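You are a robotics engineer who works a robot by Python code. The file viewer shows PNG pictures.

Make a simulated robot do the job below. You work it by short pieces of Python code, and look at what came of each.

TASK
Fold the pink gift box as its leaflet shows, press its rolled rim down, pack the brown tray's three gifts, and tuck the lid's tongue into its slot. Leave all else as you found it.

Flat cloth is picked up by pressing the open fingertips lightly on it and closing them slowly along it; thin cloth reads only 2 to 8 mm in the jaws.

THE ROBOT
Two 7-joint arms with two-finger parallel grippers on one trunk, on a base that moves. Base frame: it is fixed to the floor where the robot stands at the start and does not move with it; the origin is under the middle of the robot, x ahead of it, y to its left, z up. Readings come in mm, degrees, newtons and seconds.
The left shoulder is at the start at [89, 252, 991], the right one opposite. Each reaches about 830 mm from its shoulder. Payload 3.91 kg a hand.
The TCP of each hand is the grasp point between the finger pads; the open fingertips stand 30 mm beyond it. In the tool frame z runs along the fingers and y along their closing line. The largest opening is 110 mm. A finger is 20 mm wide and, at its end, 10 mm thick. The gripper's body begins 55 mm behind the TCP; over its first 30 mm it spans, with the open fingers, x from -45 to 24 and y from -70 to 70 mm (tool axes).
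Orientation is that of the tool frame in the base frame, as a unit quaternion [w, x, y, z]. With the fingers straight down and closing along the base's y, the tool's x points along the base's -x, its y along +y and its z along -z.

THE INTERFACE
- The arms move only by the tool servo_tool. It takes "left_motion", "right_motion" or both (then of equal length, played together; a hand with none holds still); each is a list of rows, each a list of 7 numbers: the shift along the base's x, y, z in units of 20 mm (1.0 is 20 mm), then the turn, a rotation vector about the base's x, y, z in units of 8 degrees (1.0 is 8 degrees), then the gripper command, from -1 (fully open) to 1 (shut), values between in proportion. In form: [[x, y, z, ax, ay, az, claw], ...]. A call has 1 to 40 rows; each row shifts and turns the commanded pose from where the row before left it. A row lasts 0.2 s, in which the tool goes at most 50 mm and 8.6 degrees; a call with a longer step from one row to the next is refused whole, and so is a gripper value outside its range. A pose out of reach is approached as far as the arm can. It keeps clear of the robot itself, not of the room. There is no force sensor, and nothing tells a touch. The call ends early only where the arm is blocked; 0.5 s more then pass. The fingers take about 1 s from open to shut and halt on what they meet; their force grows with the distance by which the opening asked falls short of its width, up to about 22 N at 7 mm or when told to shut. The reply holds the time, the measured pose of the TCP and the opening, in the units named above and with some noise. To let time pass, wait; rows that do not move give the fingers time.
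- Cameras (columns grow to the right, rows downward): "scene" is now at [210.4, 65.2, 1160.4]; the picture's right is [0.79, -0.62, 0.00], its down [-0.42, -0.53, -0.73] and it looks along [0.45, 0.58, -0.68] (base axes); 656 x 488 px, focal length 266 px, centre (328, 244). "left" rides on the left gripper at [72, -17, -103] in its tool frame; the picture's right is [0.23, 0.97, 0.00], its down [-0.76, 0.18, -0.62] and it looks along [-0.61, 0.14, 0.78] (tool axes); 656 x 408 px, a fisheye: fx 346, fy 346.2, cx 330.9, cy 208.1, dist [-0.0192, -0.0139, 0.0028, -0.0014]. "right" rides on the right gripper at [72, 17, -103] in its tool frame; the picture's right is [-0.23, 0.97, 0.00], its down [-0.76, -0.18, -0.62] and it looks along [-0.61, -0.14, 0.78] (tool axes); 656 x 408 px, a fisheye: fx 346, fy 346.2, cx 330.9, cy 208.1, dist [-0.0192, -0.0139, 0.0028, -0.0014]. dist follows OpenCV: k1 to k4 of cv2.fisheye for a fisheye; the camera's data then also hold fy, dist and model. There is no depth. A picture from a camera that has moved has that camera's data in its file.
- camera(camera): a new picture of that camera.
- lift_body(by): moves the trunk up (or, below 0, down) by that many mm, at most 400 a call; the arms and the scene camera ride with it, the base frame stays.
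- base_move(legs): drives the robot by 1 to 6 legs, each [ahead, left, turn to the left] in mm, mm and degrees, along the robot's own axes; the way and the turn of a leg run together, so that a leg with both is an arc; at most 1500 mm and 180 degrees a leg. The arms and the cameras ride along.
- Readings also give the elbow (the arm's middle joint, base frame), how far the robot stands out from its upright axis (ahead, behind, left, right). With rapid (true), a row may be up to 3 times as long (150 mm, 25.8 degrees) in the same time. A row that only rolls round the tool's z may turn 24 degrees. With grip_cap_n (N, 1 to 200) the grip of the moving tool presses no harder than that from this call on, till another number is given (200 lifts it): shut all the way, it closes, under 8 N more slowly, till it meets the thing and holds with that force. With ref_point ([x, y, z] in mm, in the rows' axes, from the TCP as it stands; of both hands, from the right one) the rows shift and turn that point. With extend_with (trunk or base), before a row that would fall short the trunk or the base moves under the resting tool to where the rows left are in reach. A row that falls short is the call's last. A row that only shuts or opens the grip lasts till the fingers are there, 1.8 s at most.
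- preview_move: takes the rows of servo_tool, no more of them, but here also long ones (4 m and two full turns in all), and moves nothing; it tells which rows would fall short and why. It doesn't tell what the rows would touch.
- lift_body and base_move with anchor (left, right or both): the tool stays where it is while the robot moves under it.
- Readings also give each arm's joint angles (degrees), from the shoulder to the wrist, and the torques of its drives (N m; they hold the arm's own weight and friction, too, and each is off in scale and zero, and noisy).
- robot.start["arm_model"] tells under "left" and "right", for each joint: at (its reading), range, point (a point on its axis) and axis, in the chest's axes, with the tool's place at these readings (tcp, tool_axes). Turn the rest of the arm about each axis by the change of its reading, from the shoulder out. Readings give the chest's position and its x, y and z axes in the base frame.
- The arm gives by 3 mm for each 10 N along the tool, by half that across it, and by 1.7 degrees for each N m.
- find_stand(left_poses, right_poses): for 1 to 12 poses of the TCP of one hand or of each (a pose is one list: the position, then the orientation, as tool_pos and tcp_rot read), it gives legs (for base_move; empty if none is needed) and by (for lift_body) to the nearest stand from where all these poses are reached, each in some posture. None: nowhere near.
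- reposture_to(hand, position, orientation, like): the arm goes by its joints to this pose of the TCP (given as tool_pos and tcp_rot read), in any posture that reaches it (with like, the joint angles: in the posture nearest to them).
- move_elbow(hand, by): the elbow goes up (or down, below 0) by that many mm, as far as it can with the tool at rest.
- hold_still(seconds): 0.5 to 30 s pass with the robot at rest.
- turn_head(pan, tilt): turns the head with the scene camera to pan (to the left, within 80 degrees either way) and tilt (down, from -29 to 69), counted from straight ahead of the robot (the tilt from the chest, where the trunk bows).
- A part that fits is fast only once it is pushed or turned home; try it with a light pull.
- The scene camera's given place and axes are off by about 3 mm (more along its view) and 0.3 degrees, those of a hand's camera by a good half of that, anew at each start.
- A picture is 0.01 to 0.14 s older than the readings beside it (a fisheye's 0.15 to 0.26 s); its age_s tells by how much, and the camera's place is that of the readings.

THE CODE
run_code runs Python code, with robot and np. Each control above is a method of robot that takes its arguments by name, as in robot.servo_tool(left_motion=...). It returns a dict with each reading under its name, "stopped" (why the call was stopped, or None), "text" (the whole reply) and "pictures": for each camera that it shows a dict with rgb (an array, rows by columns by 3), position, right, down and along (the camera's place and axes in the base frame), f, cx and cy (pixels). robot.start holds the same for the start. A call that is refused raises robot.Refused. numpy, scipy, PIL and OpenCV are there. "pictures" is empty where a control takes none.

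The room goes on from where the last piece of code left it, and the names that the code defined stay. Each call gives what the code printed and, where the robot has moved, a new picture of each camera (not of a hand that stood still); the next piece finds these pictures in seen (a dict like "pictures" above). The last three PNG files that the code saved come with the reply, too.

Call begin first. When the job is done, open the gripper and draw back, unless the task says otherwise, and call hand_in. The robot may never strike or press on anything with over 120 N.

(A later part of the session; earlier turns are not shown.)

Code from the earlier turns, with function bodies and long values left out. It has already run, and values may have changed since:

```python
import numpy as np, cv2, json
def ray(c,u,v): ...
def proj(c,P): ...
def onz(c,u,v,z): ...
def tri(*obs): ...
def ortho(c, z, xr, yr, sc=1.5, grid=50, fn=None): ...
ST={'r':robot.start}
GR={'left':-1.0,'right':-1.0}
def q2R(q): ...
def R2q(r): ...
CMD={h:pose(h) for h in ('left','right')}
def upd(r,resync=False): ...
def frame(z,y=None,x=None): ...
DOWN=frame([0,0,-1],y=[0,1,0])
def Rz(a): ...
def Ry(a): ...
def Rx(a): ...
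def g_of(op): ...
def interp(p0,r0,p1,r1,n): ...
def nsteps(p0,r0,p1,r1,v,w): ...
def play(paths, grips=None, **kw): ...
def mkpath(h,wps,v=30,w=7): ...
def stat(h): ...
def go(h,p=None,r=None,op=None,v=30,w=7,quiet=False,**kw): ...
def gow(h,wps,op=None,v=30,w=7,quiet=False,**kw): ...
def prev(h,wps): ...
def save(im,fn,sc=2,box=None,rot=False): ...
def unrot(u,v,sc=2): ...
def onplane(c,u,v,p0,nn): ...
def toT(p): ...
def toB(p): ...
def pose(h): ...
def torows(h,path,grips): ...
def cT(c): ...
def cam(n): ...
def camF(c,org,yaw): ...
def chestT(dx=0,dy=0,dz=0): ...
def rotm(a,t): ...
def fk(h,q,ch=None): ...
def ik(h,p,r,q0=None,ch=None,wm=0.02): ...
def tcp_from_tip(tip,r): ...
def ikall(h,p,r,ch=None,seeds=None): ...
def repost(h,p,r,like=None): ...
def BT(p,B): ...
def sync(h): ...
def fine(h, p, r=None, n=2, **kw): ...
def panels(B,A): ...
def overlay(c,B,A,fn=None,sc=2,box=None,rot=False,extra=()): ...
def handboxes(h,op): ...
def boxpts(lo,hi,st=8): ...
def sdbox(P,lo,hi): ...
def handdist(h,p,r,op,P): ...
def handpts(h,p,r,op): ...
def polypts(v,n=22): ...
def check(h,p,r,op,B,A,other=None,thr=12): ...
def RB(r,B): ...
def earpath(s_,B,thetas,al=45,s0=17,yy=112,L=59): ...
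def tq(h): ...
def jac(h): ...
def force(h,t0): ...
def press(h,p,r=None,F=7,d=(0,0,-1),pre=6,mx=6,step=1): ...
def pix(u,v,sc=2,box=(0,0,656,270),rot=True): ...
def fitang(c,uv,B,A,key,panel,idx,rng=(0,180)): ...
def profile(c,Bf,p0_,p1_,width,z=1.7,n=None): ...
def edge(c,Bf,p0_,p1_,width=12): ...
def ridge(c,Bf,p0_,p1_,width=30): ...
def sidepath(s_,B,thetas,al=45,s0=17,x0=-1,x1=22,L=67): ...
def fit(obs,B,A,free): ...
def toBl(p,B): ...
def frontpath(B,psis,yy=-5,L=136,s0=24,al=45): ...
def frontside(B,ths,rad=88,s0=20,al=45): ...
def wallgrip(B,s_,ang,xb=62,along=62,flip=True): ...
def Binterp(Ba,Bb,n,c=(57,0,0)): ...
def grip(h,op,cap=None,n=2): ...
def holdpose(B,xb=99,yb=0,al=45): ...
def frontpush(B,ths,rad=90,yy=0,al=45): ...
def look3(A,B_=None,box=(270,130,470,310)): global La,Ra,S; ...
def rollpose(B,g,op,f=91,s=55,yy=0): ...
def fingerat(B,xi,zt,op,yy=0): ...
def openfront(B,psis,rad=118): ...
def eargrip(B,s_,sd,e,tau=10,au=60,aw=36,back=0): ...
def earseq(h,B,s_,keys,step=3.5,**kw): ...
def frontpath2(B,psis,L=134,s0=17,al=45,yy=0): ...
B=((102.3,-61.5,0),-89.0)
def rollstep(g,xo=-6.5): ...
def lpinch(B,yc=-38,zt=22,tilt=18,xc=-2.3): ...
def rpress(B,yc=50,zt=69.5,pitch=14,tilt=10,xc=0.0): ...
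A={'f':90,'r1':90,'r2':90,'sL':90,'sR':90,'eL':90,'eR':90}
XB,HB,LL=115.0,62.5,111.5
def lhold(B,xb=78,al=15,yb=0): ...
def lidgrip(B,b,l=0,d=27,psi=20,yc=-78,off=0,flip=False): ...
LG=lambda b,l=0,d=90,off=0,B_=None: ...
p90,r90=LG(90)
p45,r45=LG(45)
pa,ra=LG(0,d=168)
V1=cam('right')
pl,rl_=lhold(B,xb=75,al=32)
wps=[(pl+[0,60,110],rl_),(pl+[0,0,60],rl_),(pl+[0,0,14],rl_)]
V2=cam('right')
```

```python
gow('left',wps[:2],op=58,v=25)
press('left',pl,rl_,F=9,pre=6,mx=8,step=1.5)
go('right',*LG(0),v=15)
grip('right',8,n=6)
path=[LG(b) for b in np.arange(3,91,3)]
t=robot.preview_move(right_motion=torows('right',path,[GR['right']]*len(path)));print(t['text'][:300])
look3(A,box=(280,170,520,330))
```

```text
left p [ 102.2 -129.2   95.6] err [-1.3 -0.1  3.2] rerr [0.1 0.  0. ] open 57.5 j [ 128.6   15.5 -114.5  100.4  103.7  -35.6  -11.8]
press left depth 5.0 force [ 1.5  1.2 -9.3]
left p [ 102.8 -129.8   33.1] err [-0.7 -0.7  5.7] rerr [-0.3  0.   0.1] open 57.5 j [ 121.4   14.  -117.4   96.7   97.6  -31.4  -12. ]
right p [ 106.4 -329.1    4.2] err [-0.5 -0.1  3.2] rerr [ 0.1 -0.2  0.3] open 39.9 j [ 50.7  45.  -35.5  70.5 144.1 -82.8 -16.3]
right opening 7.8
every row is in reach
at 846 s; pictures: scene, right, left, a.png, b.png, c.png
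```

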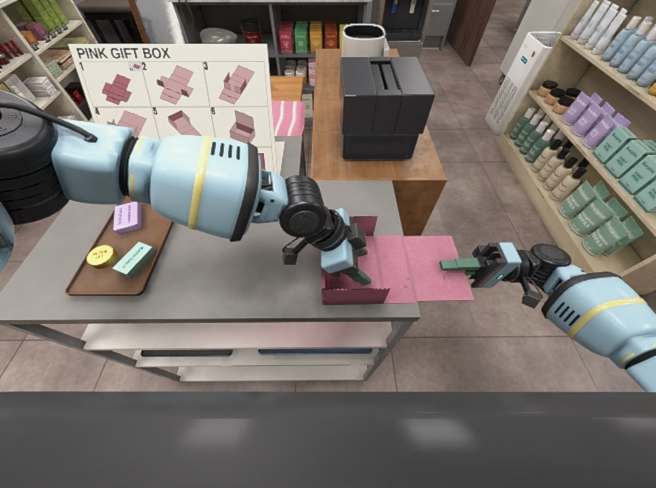

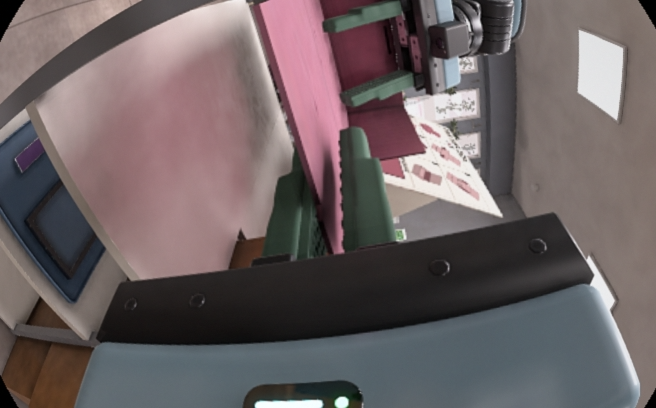

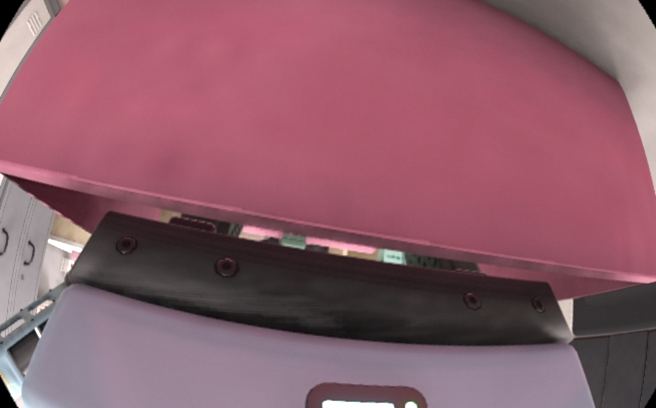

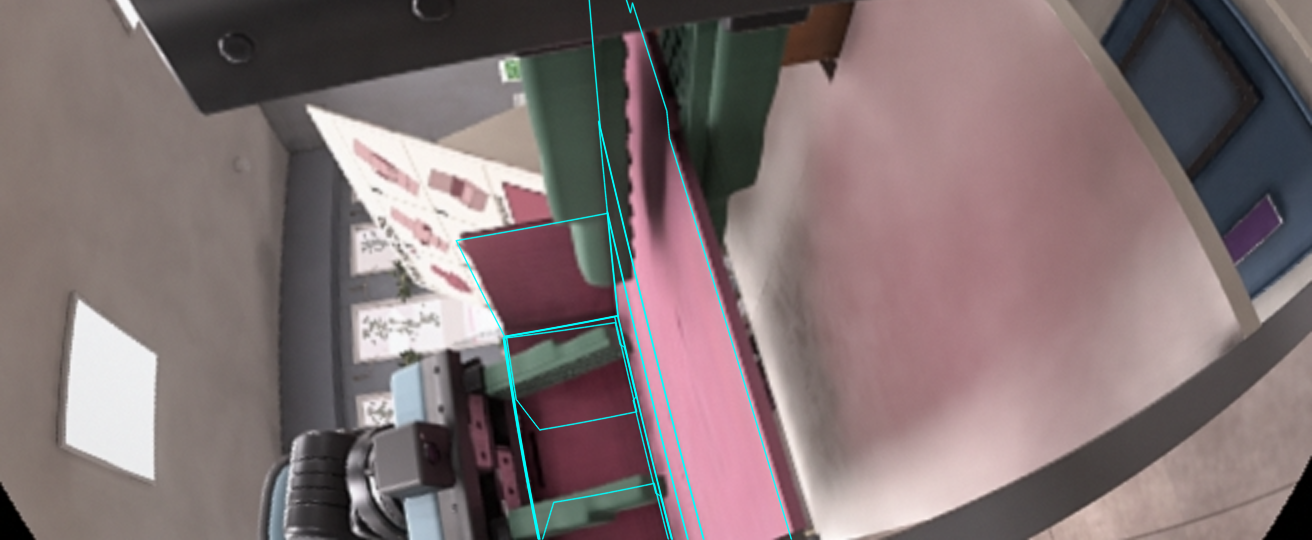

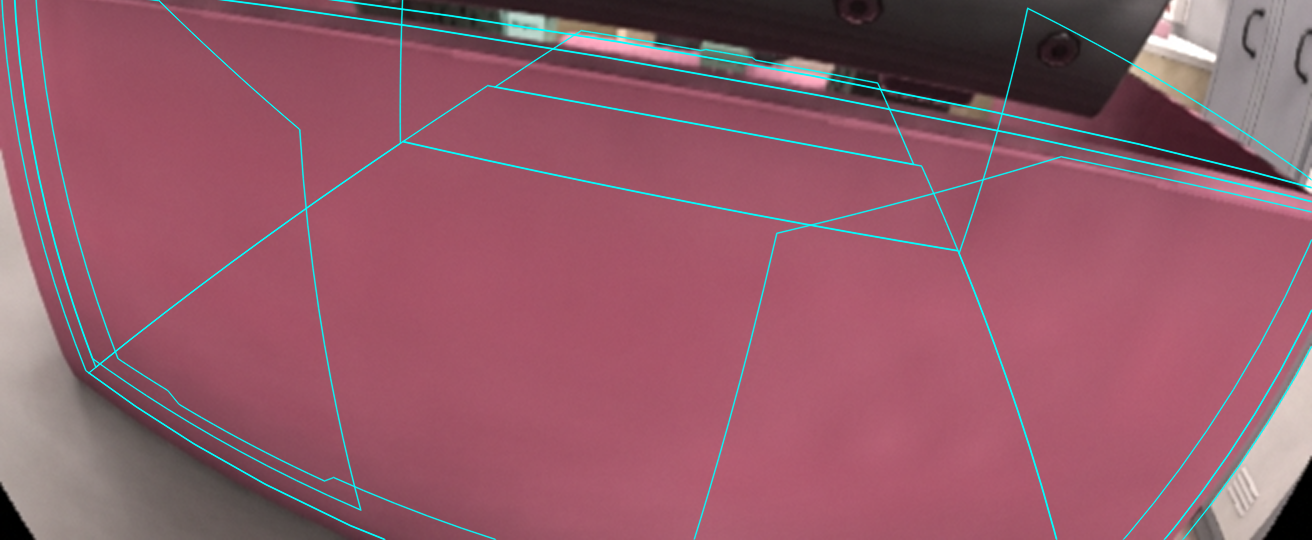

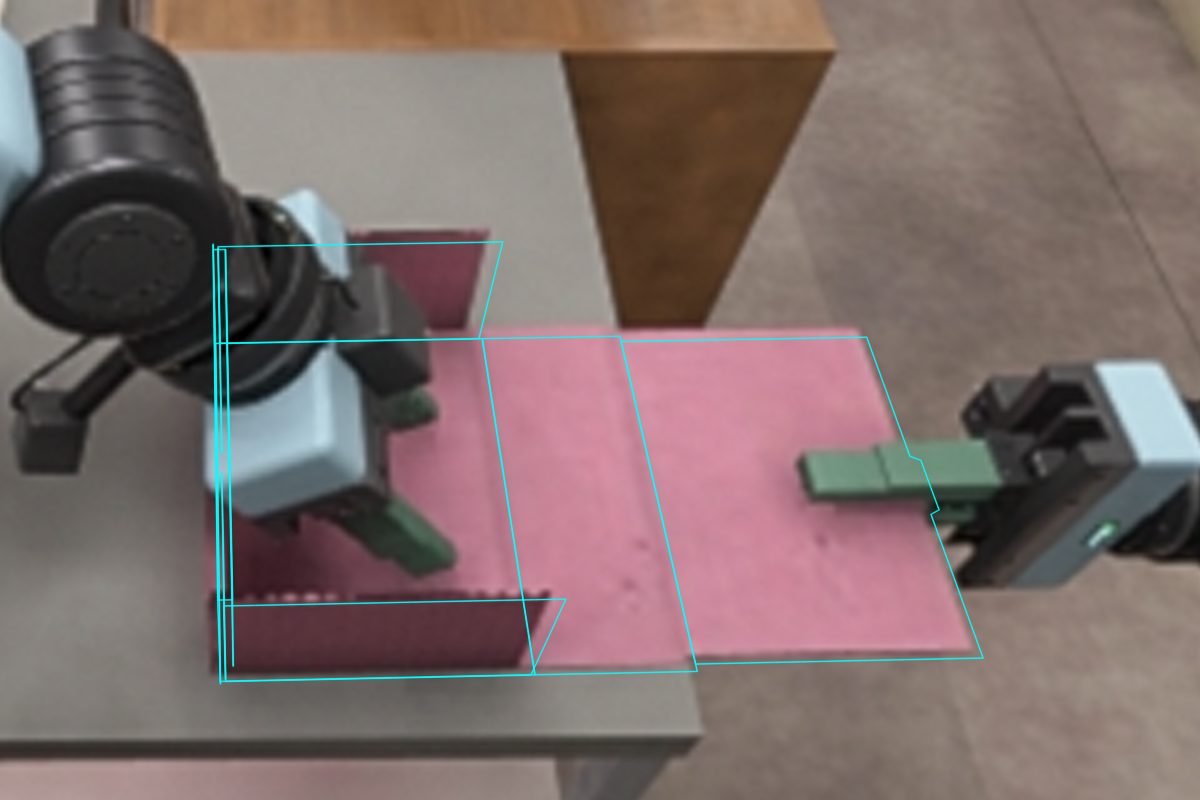

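```python
path=[LG(b) for b in np.arange(2.5,80.1,2.5)]
play({'right':path}); stat('right'); stat('left')
A['b']=80
robot.hold_still(seconds=0.5)
Ra=cam('right');S=cam('scene')
overlay(Ra,B,A,'a.png',2,(0,0,656,270),rot=True); save(Ra,'b.png',2,(0,0,656,270),rot=True); save(S,'c.png',5,(280,150,500,330))
```

```text
right p [ 104.7 -202.8  153.6] err [-0.1  0.2  2.4] rerr [ 0.2  0.1 -0.1] open 7.9 j [ 99.1  37.5 -63.6 111.3  84.9 -99.3  68.7]
left p [ 102.9 -129.6   33. ] err [-0.6 -0.5  5.6] rerr [-0.5 -0.1  0.1] open 57.5 j [ 121.4   14.  -117.4   96.8   97.6  -31.3  -11.9]
at 853 s; pictures: scene, right, a.png, b.png, c.png
```

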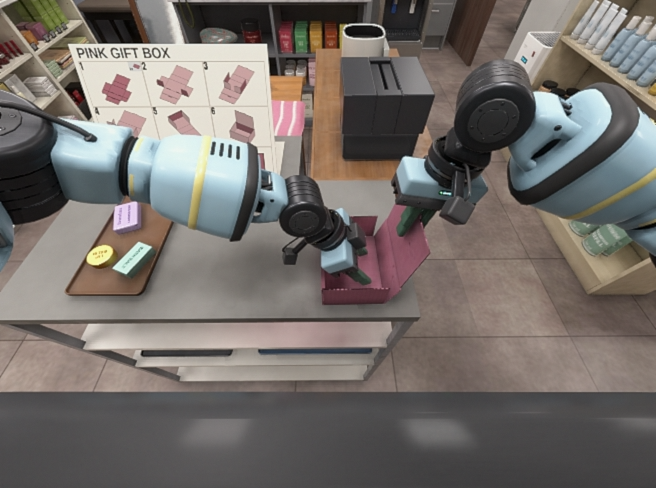

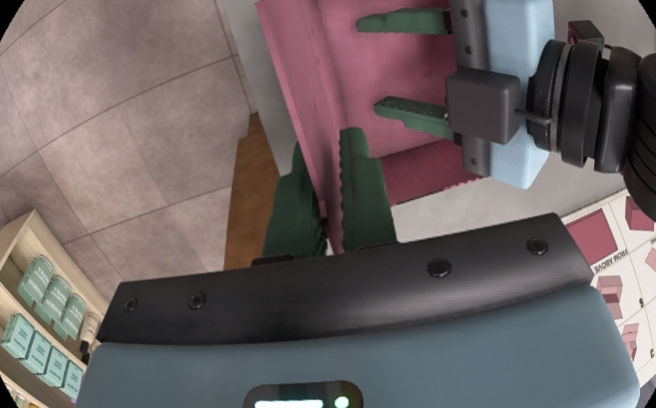

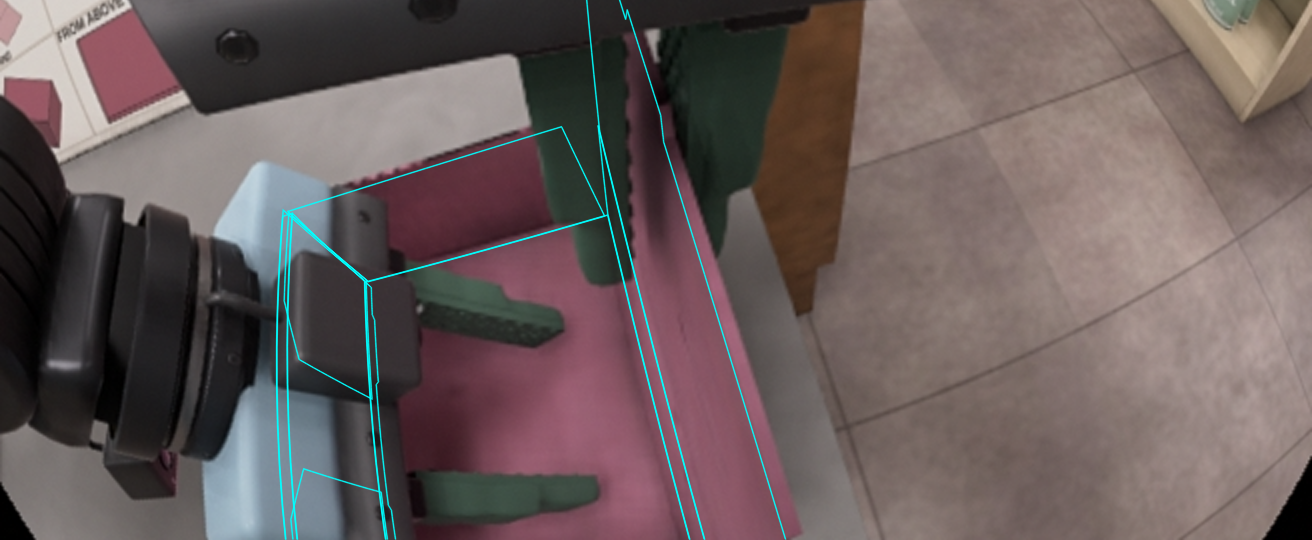

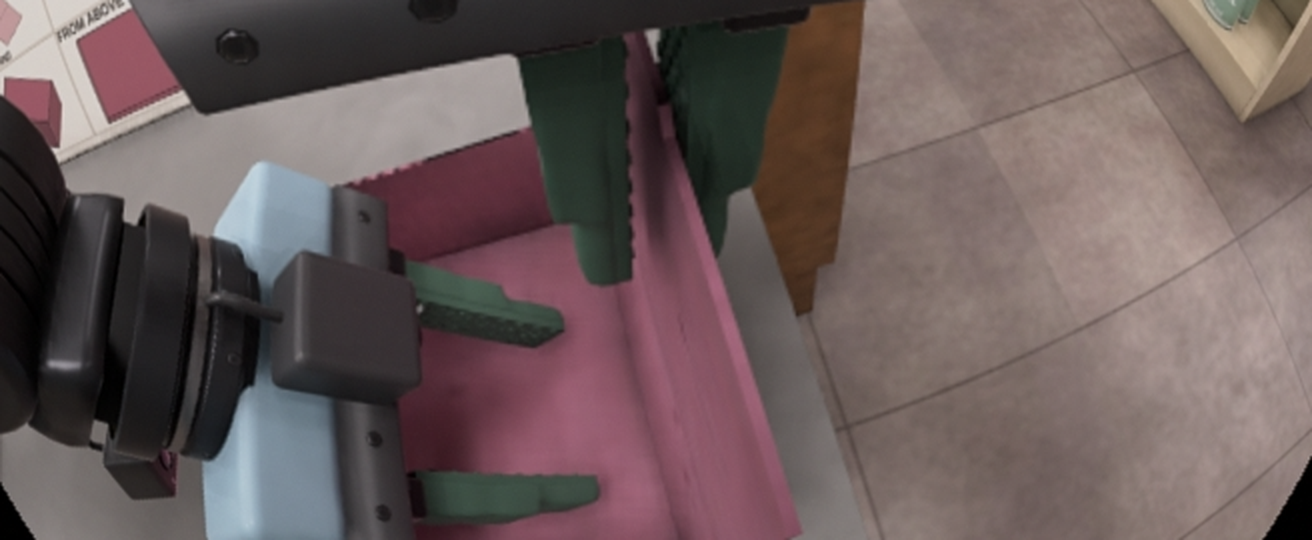

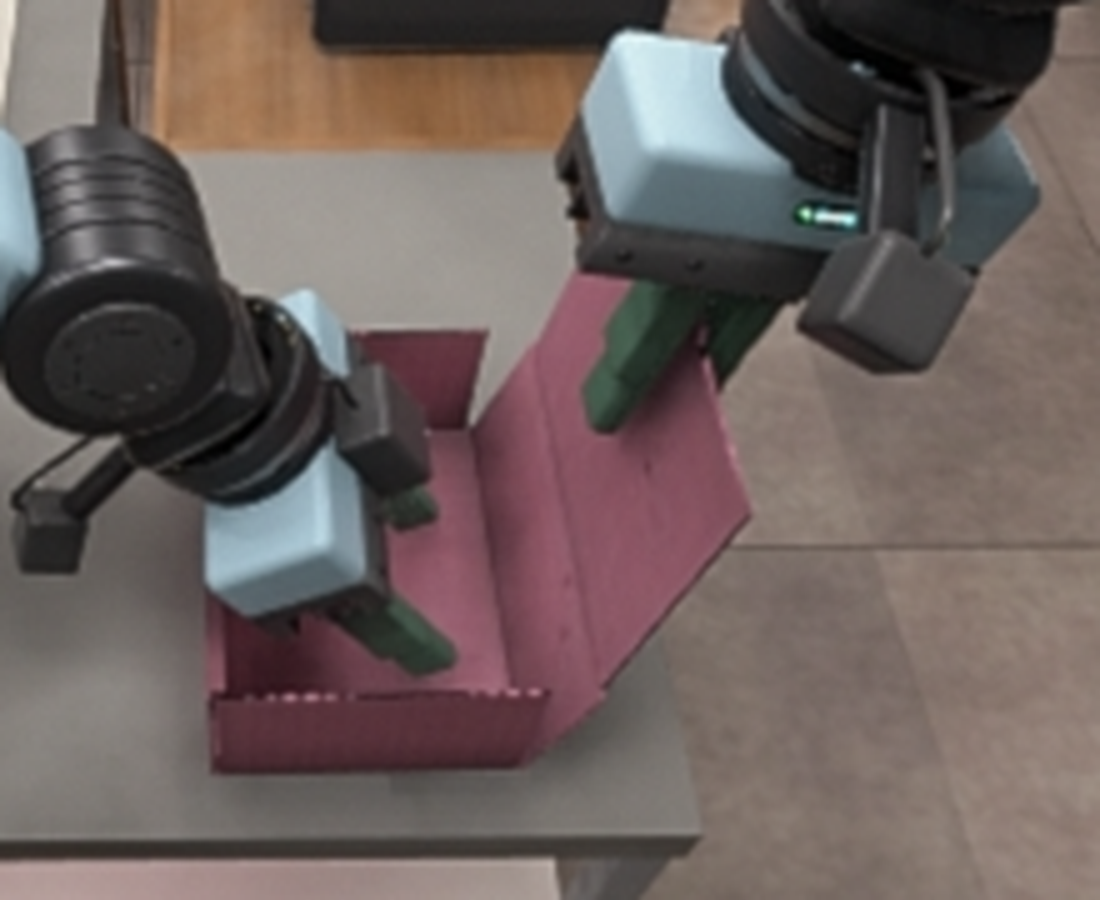

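```python
t0=tq('right')
for b,l in ((85,-2),(90,-5),(94,-8),(97,-10)):
    go('right',*LG(b,l),v=4,w=2,quiet=True); print(b,l,force('right',t0),pose('right')[0],pose('left')[0])
print(check('left',*CMD['left'],58,B,dict(A,b=92),other=(*CMD['right'],8),thr=5))
robot.hold_still(seconds=0.5)
Ra=cam('right');S=cam('scene')
save(Ra,'b.png',2,(0,0,656,270),rot=True); save(S,'c.png',5,(280,150,500,330))
```

```text
85 -2 [0.9 3.1 0.6] [ 103.9 -192.6  154.6] [ 102.9 -129.6   33. ]
90 -5 [1.8 1.7 0.2] [ 104.5 -185.5  153.9] [ 102.9 -129.6   33. ]
94 -8 [2.1 2.7 1. ] [ 104.  -179.6  155.1] [ 102.9 -129.6   33.1]
97 -10 [ 2.8  2.8 -0.4] [ 104.2 -174.3  155.8] [ 102.9 -129.6   33.1]
['floor~tip- -2.8', 'table~tip+ -3.3', 'OTHER body 30']
at 857 s; pictures: scene, right, b.png, c.png
```

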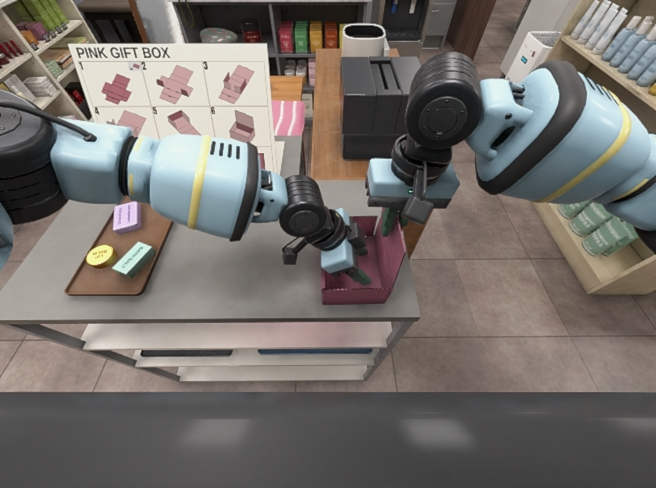

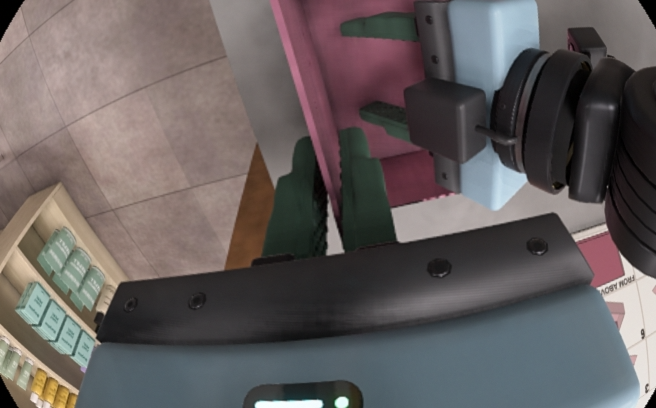

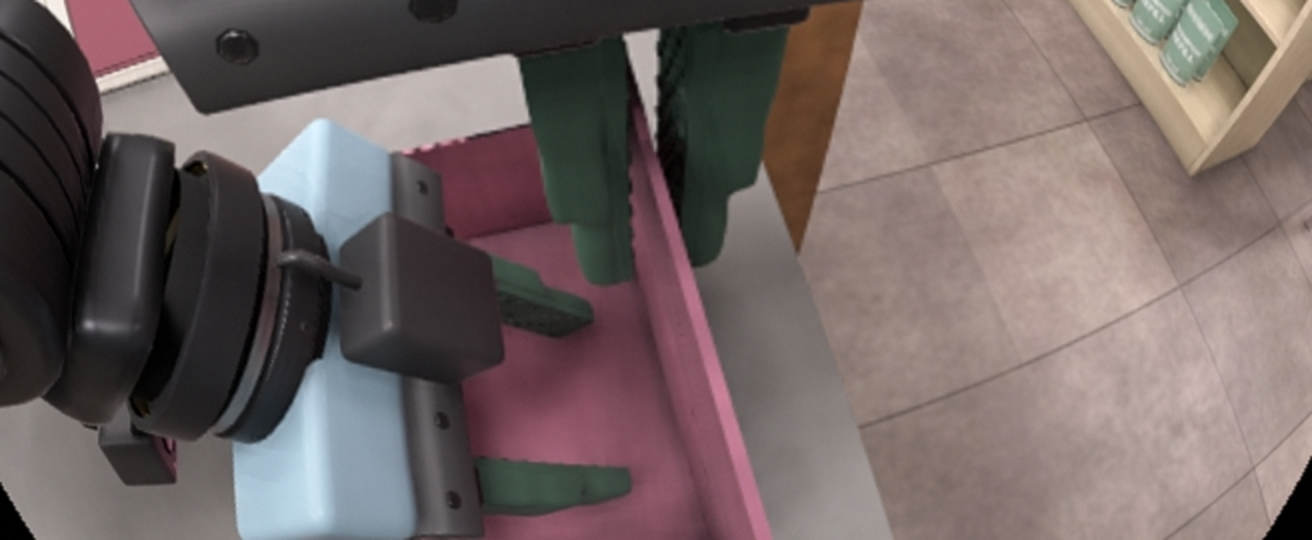

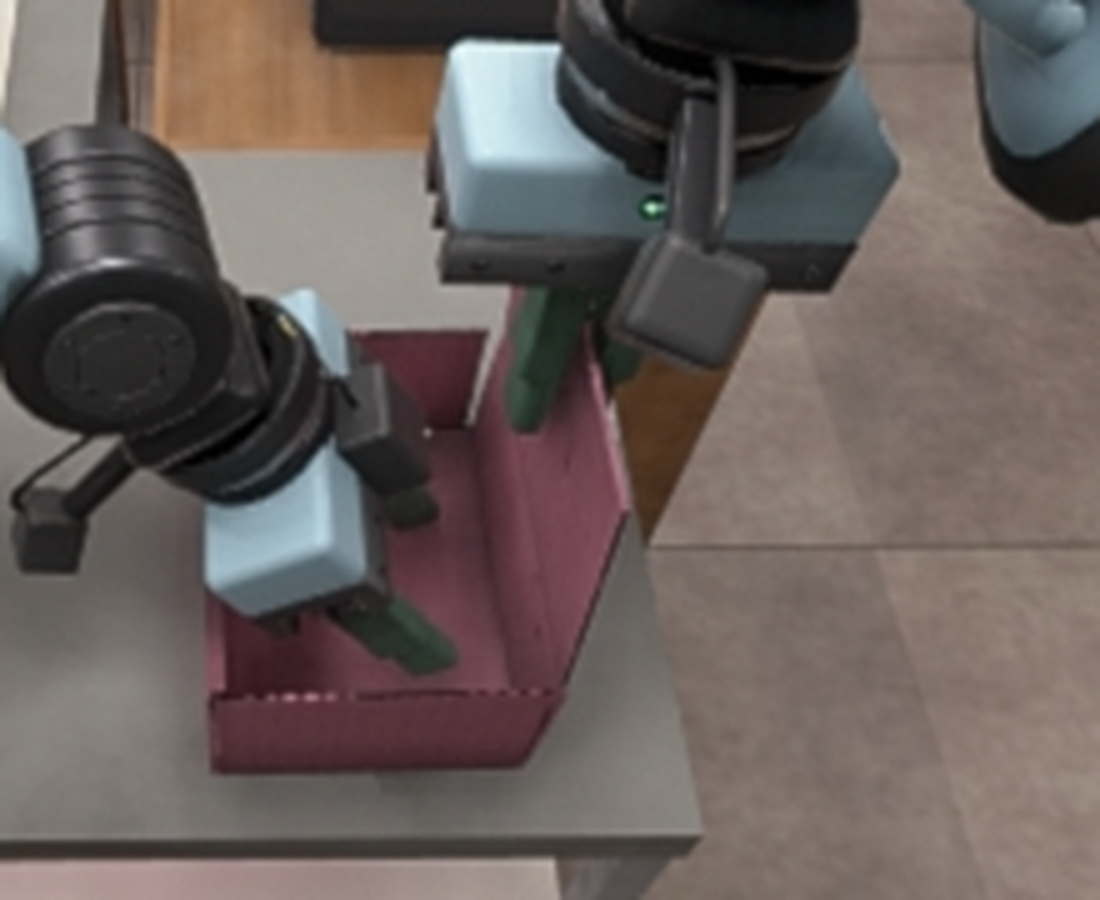

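```python
ims=[]
for b,l in ((100,-12),(103,-14),(106,-16)):
    go('right',*LG(b,l),v=4,w=2,quiet=True); f=force('right',t0); print(b,l,f,pose('right')[0],pose('left')[0])
    S=cam('scene'); ims.append(S['rgb'][205:310,350:415])
    if f[1]>7: break
print(check('left',*CMD['left'],58,B,dict(A,b=92),other=(*CMD['right'],8),thr=5))
Ra=cam('right')
save(Ra,'b.png',2,(0,0,656,270),rot=True); save(np.concatenate(ims,1),'c.png',7)
```

```text
100 -12 [3.5 3.6 0.2] [ 102.7 -169.7  153.7] [ 103.  -129.5   33.1]
103 -14 [ 1.9  4.4 -0.3] [ 102.9 -164.4  153.6] [ 103.  -129.5   33. ]
106 -16 [4.3 5.9 1.1] [ 103.2 -160.7  153.5] [ 103.8 -130.5   32.5]
['floor~tip- -2.8', 'table~tip+ -3.3', 'OTHER body 13']
at 859 s; pictures: scene, right, b.png, c.png
```

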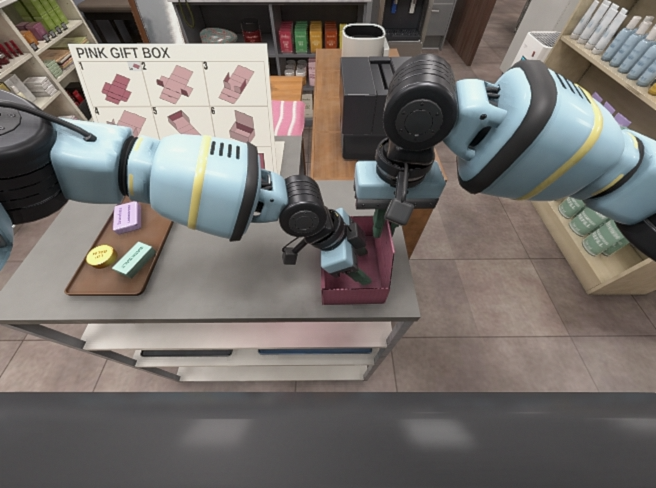

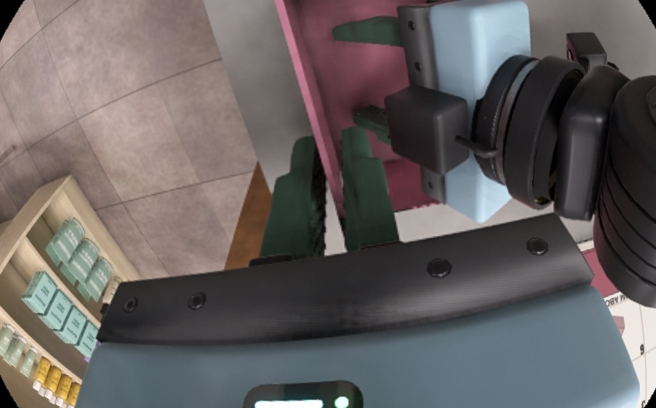

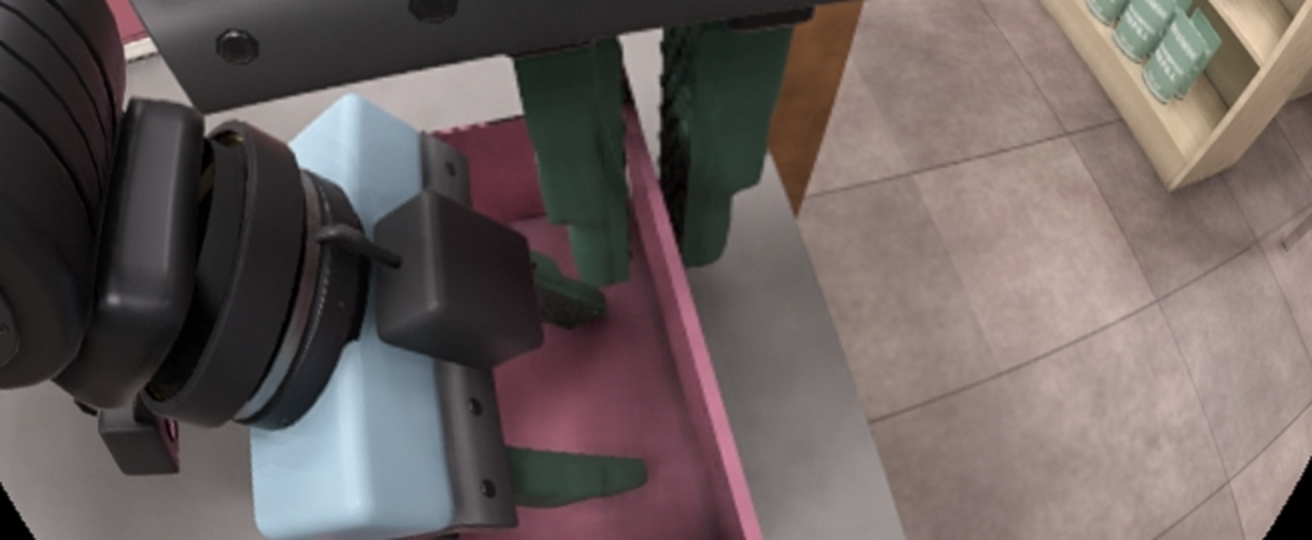

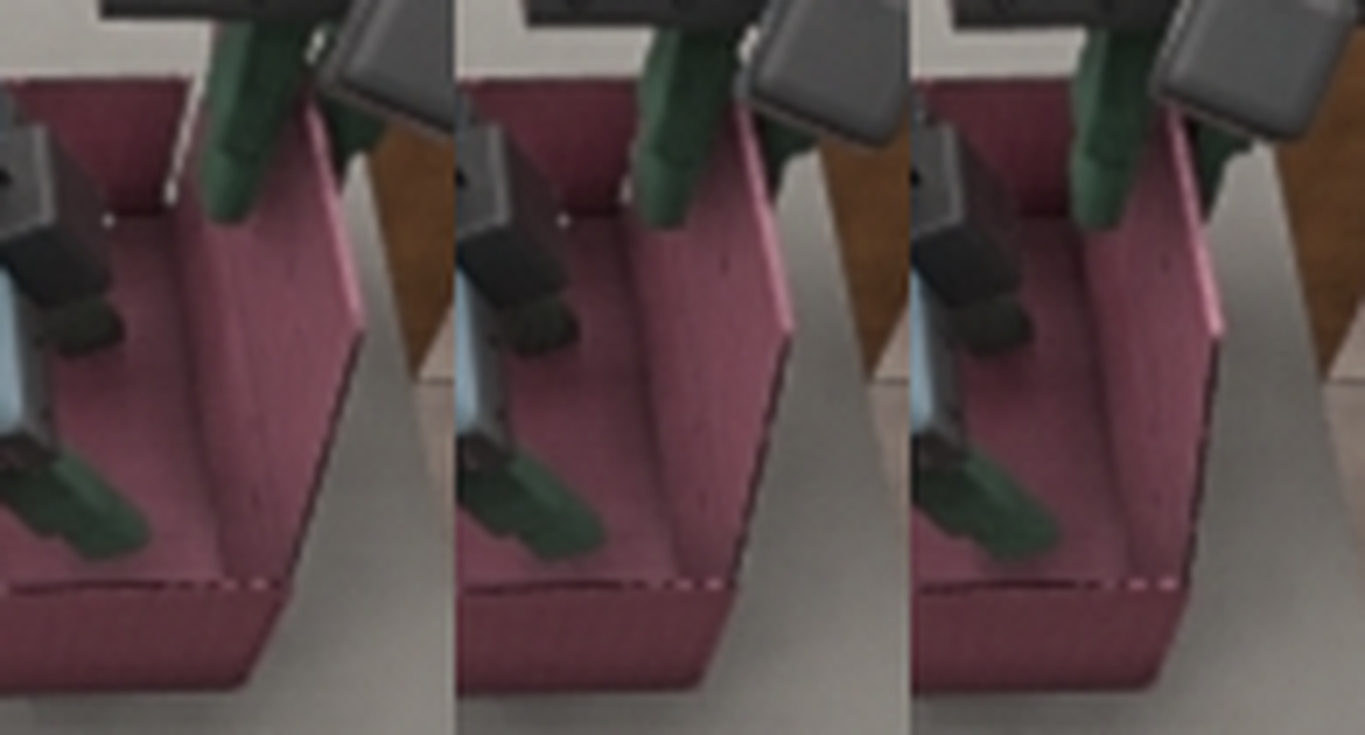

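```python
print(ST['r']['right_opening'])
upd(robot.hold_still(seconds=30))
print(force('right',t0),ST['r']['right_opening'])
gow('right',[LG(97,-10),LG(90,-4),LG(82,0)],v=4,w=2,quiet=True)
grip('right',50,n=4)
gow('right',[LG(76,0),LG(76,0,d=165)],v=10,w=3)
A['b']=72
robot.hold_still(seconds=1.5)
Ra=cam('right');S=cam('scene')
overlay(Ra,B,A,'a.png',2,(0,0,656,270),rot=True); overlay(S,B,A,'c.png',5,(280,150,500,330))
```

```text
9.2
[2.3 5.3 1.6] 9.4
right opening 50.1
right p [ 105.9 -232.3  225.4] err [ 0.7 -0.8  3.7] rerr [0.2 0.1 0.1] open 50.1 j [108.5  43.3 -63.5 110.3  97.  -98.4  65.9]
at 897 s; pictures: scene, right, a.png, c.png
```

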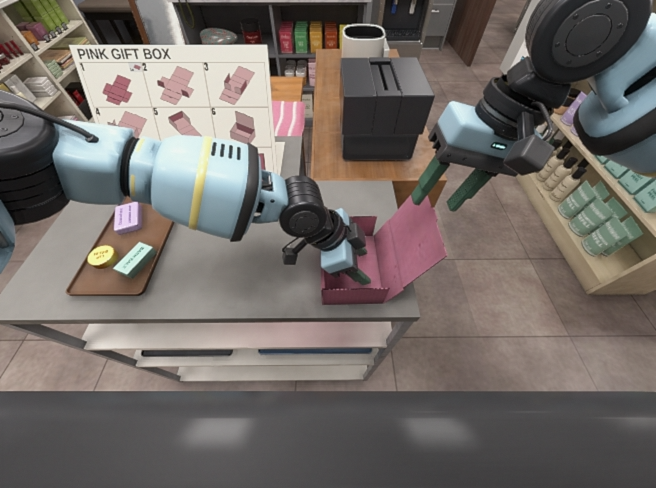

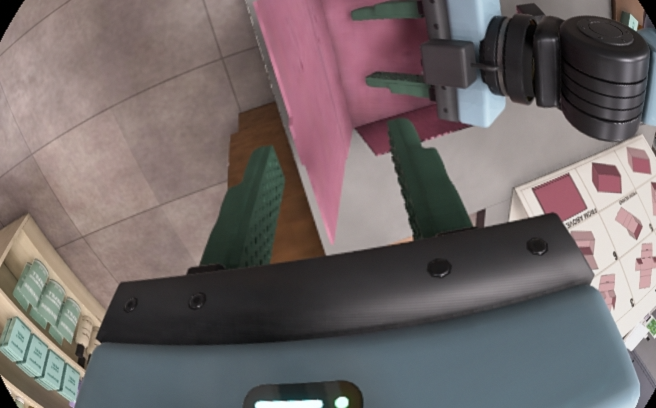

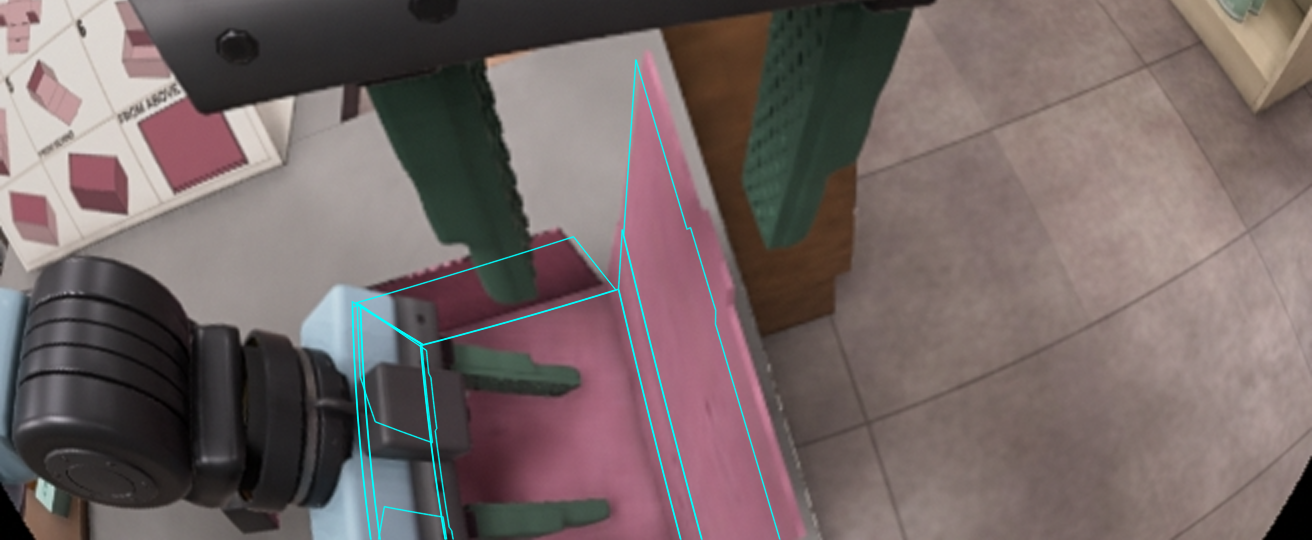

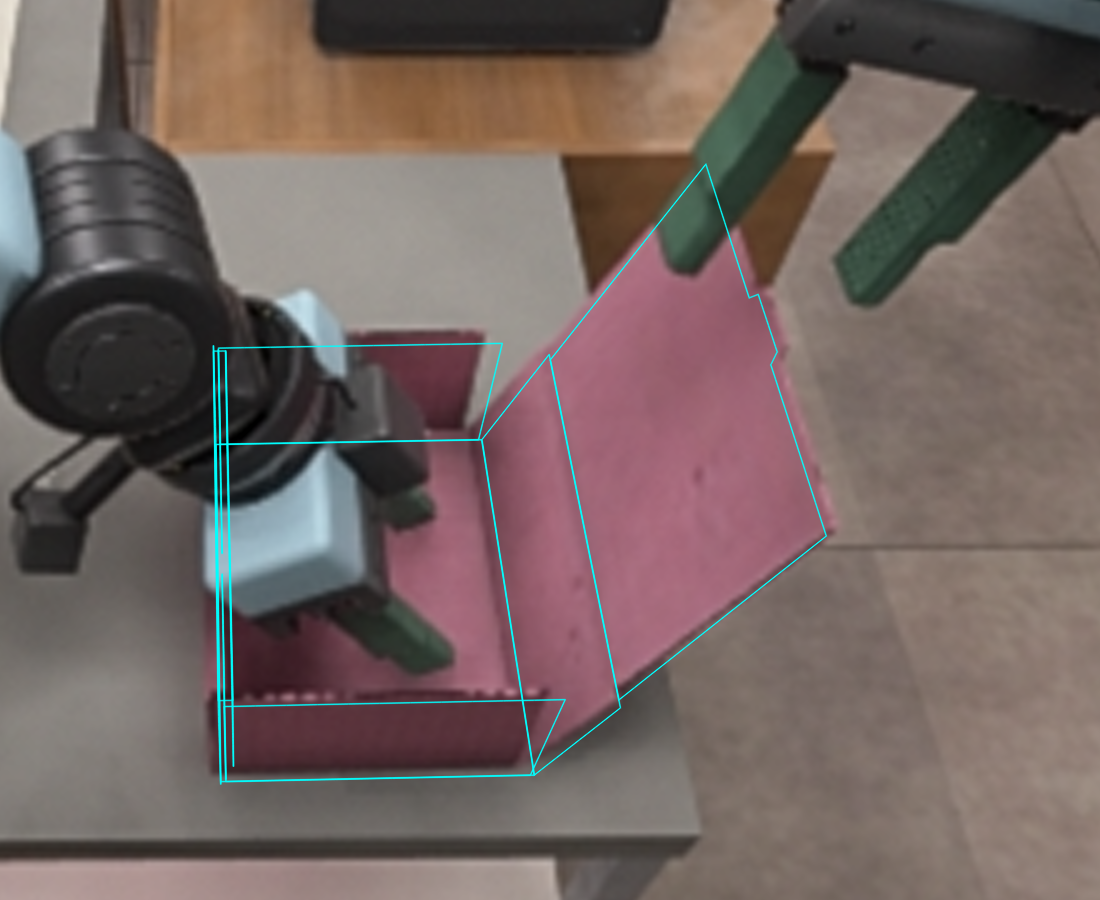

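```python
A['b']=71
go('right',np.array([90,-360,250.]),v=25,quiet=True)
p,r=CMD['left']
go('left',pl+[0,0,15],v=5,quiet=True)
go('left',pl+[0,20,95],v=20,quiet=True)
rv=RB(DOWN,B)
go('left',np.array([103,-70,150.]),rv,op=90,v=20)
V3=cam('left'); overlay(V3,B,A,'a.png',2,(0,0,656,270),rot=True)
wps=[(np.array([130,150,190.]),Rz(-45)*DOWN),(np.array([190,370,160.]),DOWN)]
prev('left',wps)
```

```text
left p [101.2 -72.1 150.8] err [-1.8 -2.1  0.8] rerr [ 0.1 -0.1  0.2] open 89.8 j [ 142.5    7.9 -115.8   95.7  113.8  -67.4  -11.2]
every row is in reach
at 903 s; pictures: scene, right, left, a.png
```

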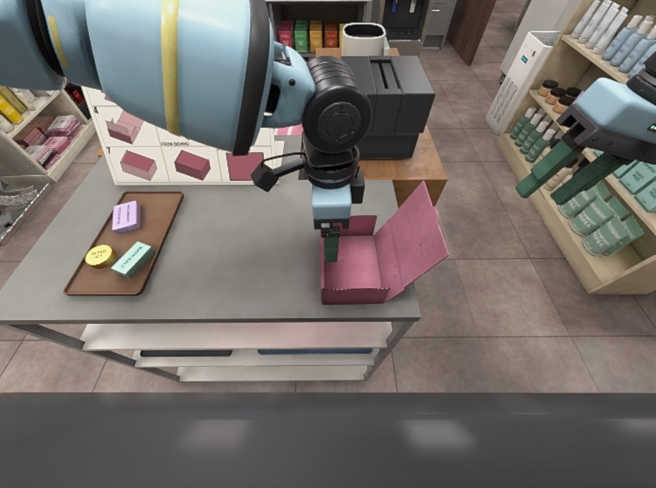

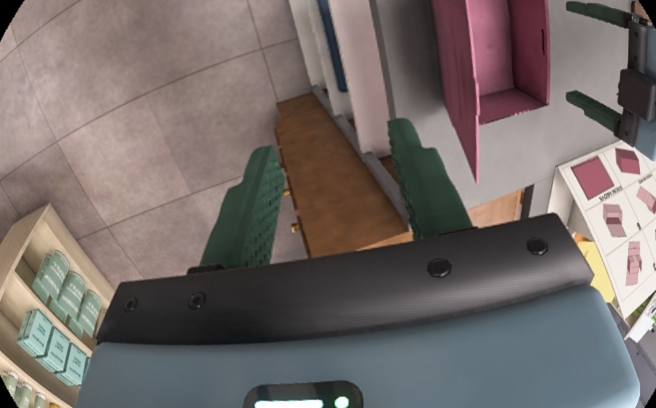

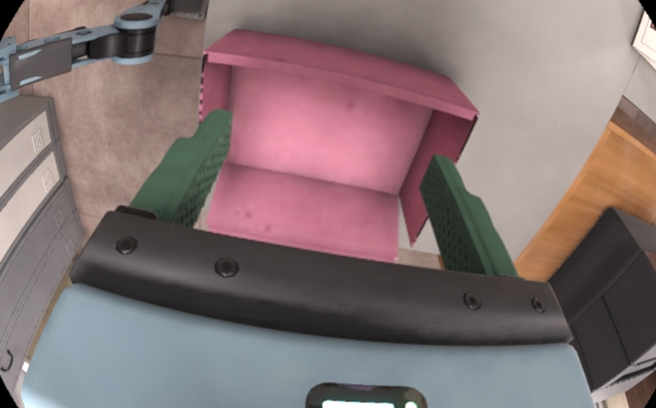

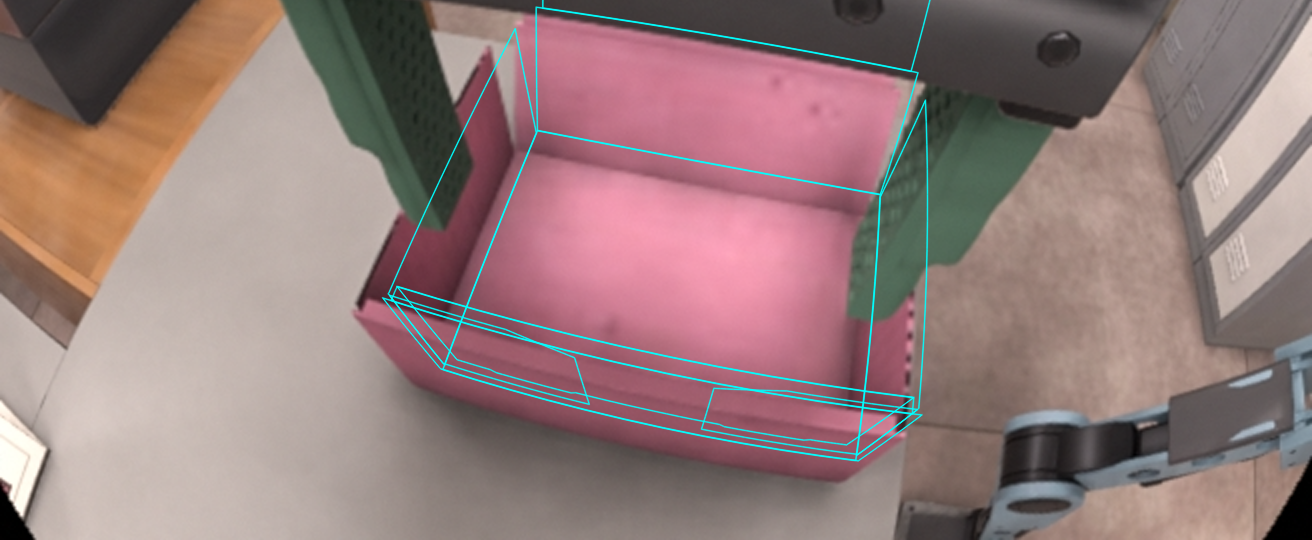

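```python
def scam(h):
    upd(robot.hold_still(seconds=0.8)); return cam(h)
V3=scam('left'); overlay(V3,B,A,'a.png',2,(0,0,656,270),rot=True)
gow('left',wps,op=110,v=30)
G1=scam('left')
go('left',np.array([250,370,150.]),v=20)
G2=scam('left')
ortho(G1,28,(40,350),(270,490),3,50,'b.png'); ortho(G2,28,(40,350),(270,490),3,50,'c.png')
```

```text
left p [189.1 368.9 159. ] err [-0.9 -1.1 -1. ] rerr [-0.1  0.1 -0. ] open 109.5 j [ 141.2   57.7 -120.3   82.8  103.7  -81.5   21. ]
left p [249.4 369.8 149.5] err [-0.6 -0.2 -0.5] rerr [ 0.   0.1 -0.2] open 109.5 j [ 133.    46.9 -117.    63.3  106.7  -81.1   12.7]
at 911 s; pictures: scene, left, a.png, b.png, c.png
```

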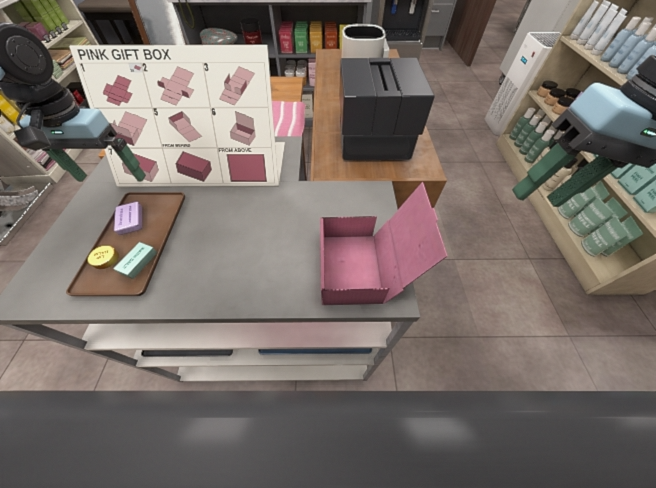

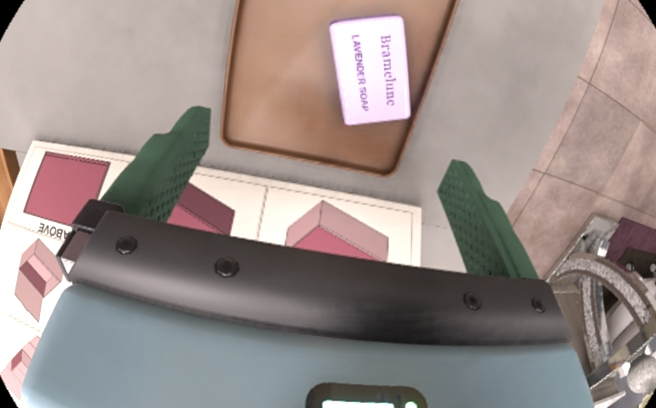

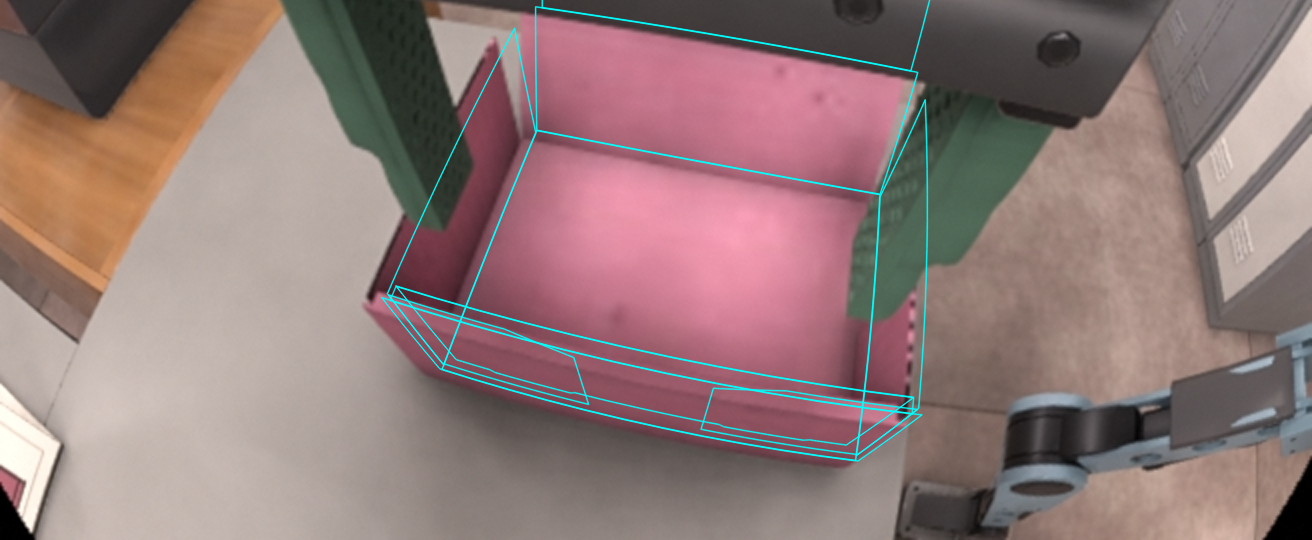

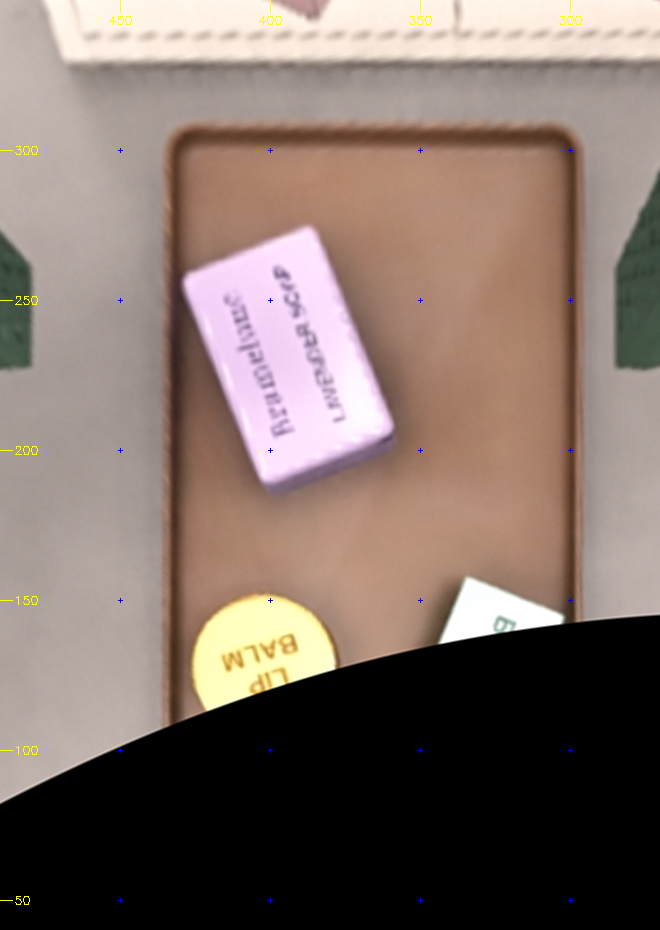

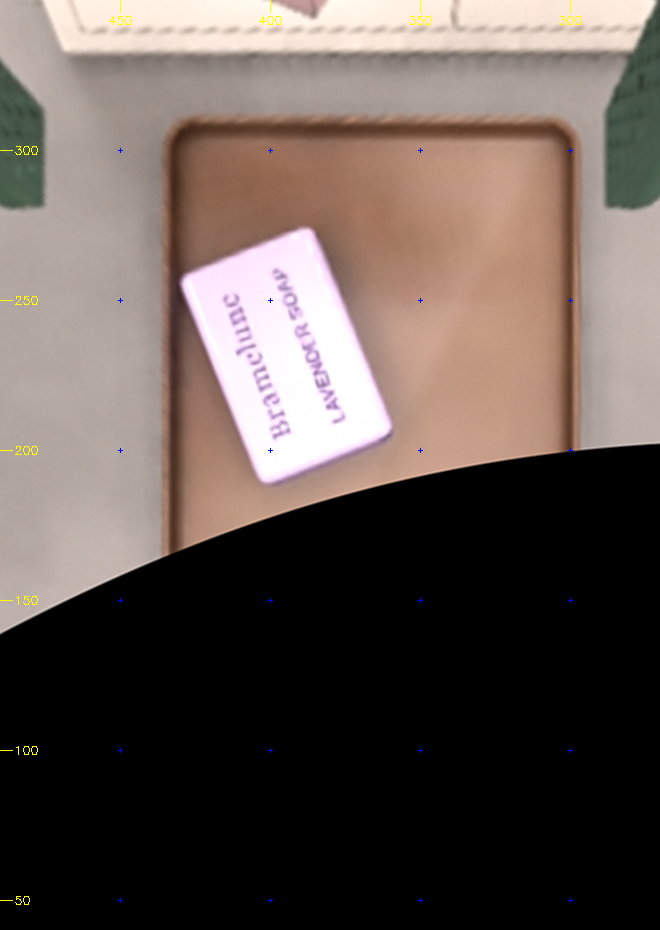

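```python
go('left',np.array([115,370,140.]),v=25,quiet=True)
G3=scam('left')
go('left',np.array([50,360,130.]),v=25,quiet=True)
G4=scam('left')
ortho(G3,28,(40,290),(270,470),4,50,'b.png'); ortho(G4,28,(40,290),(270,470),4,50,'c.png')
```

```text
at 915 s; pictures: scene, left, b.png, c.png
```

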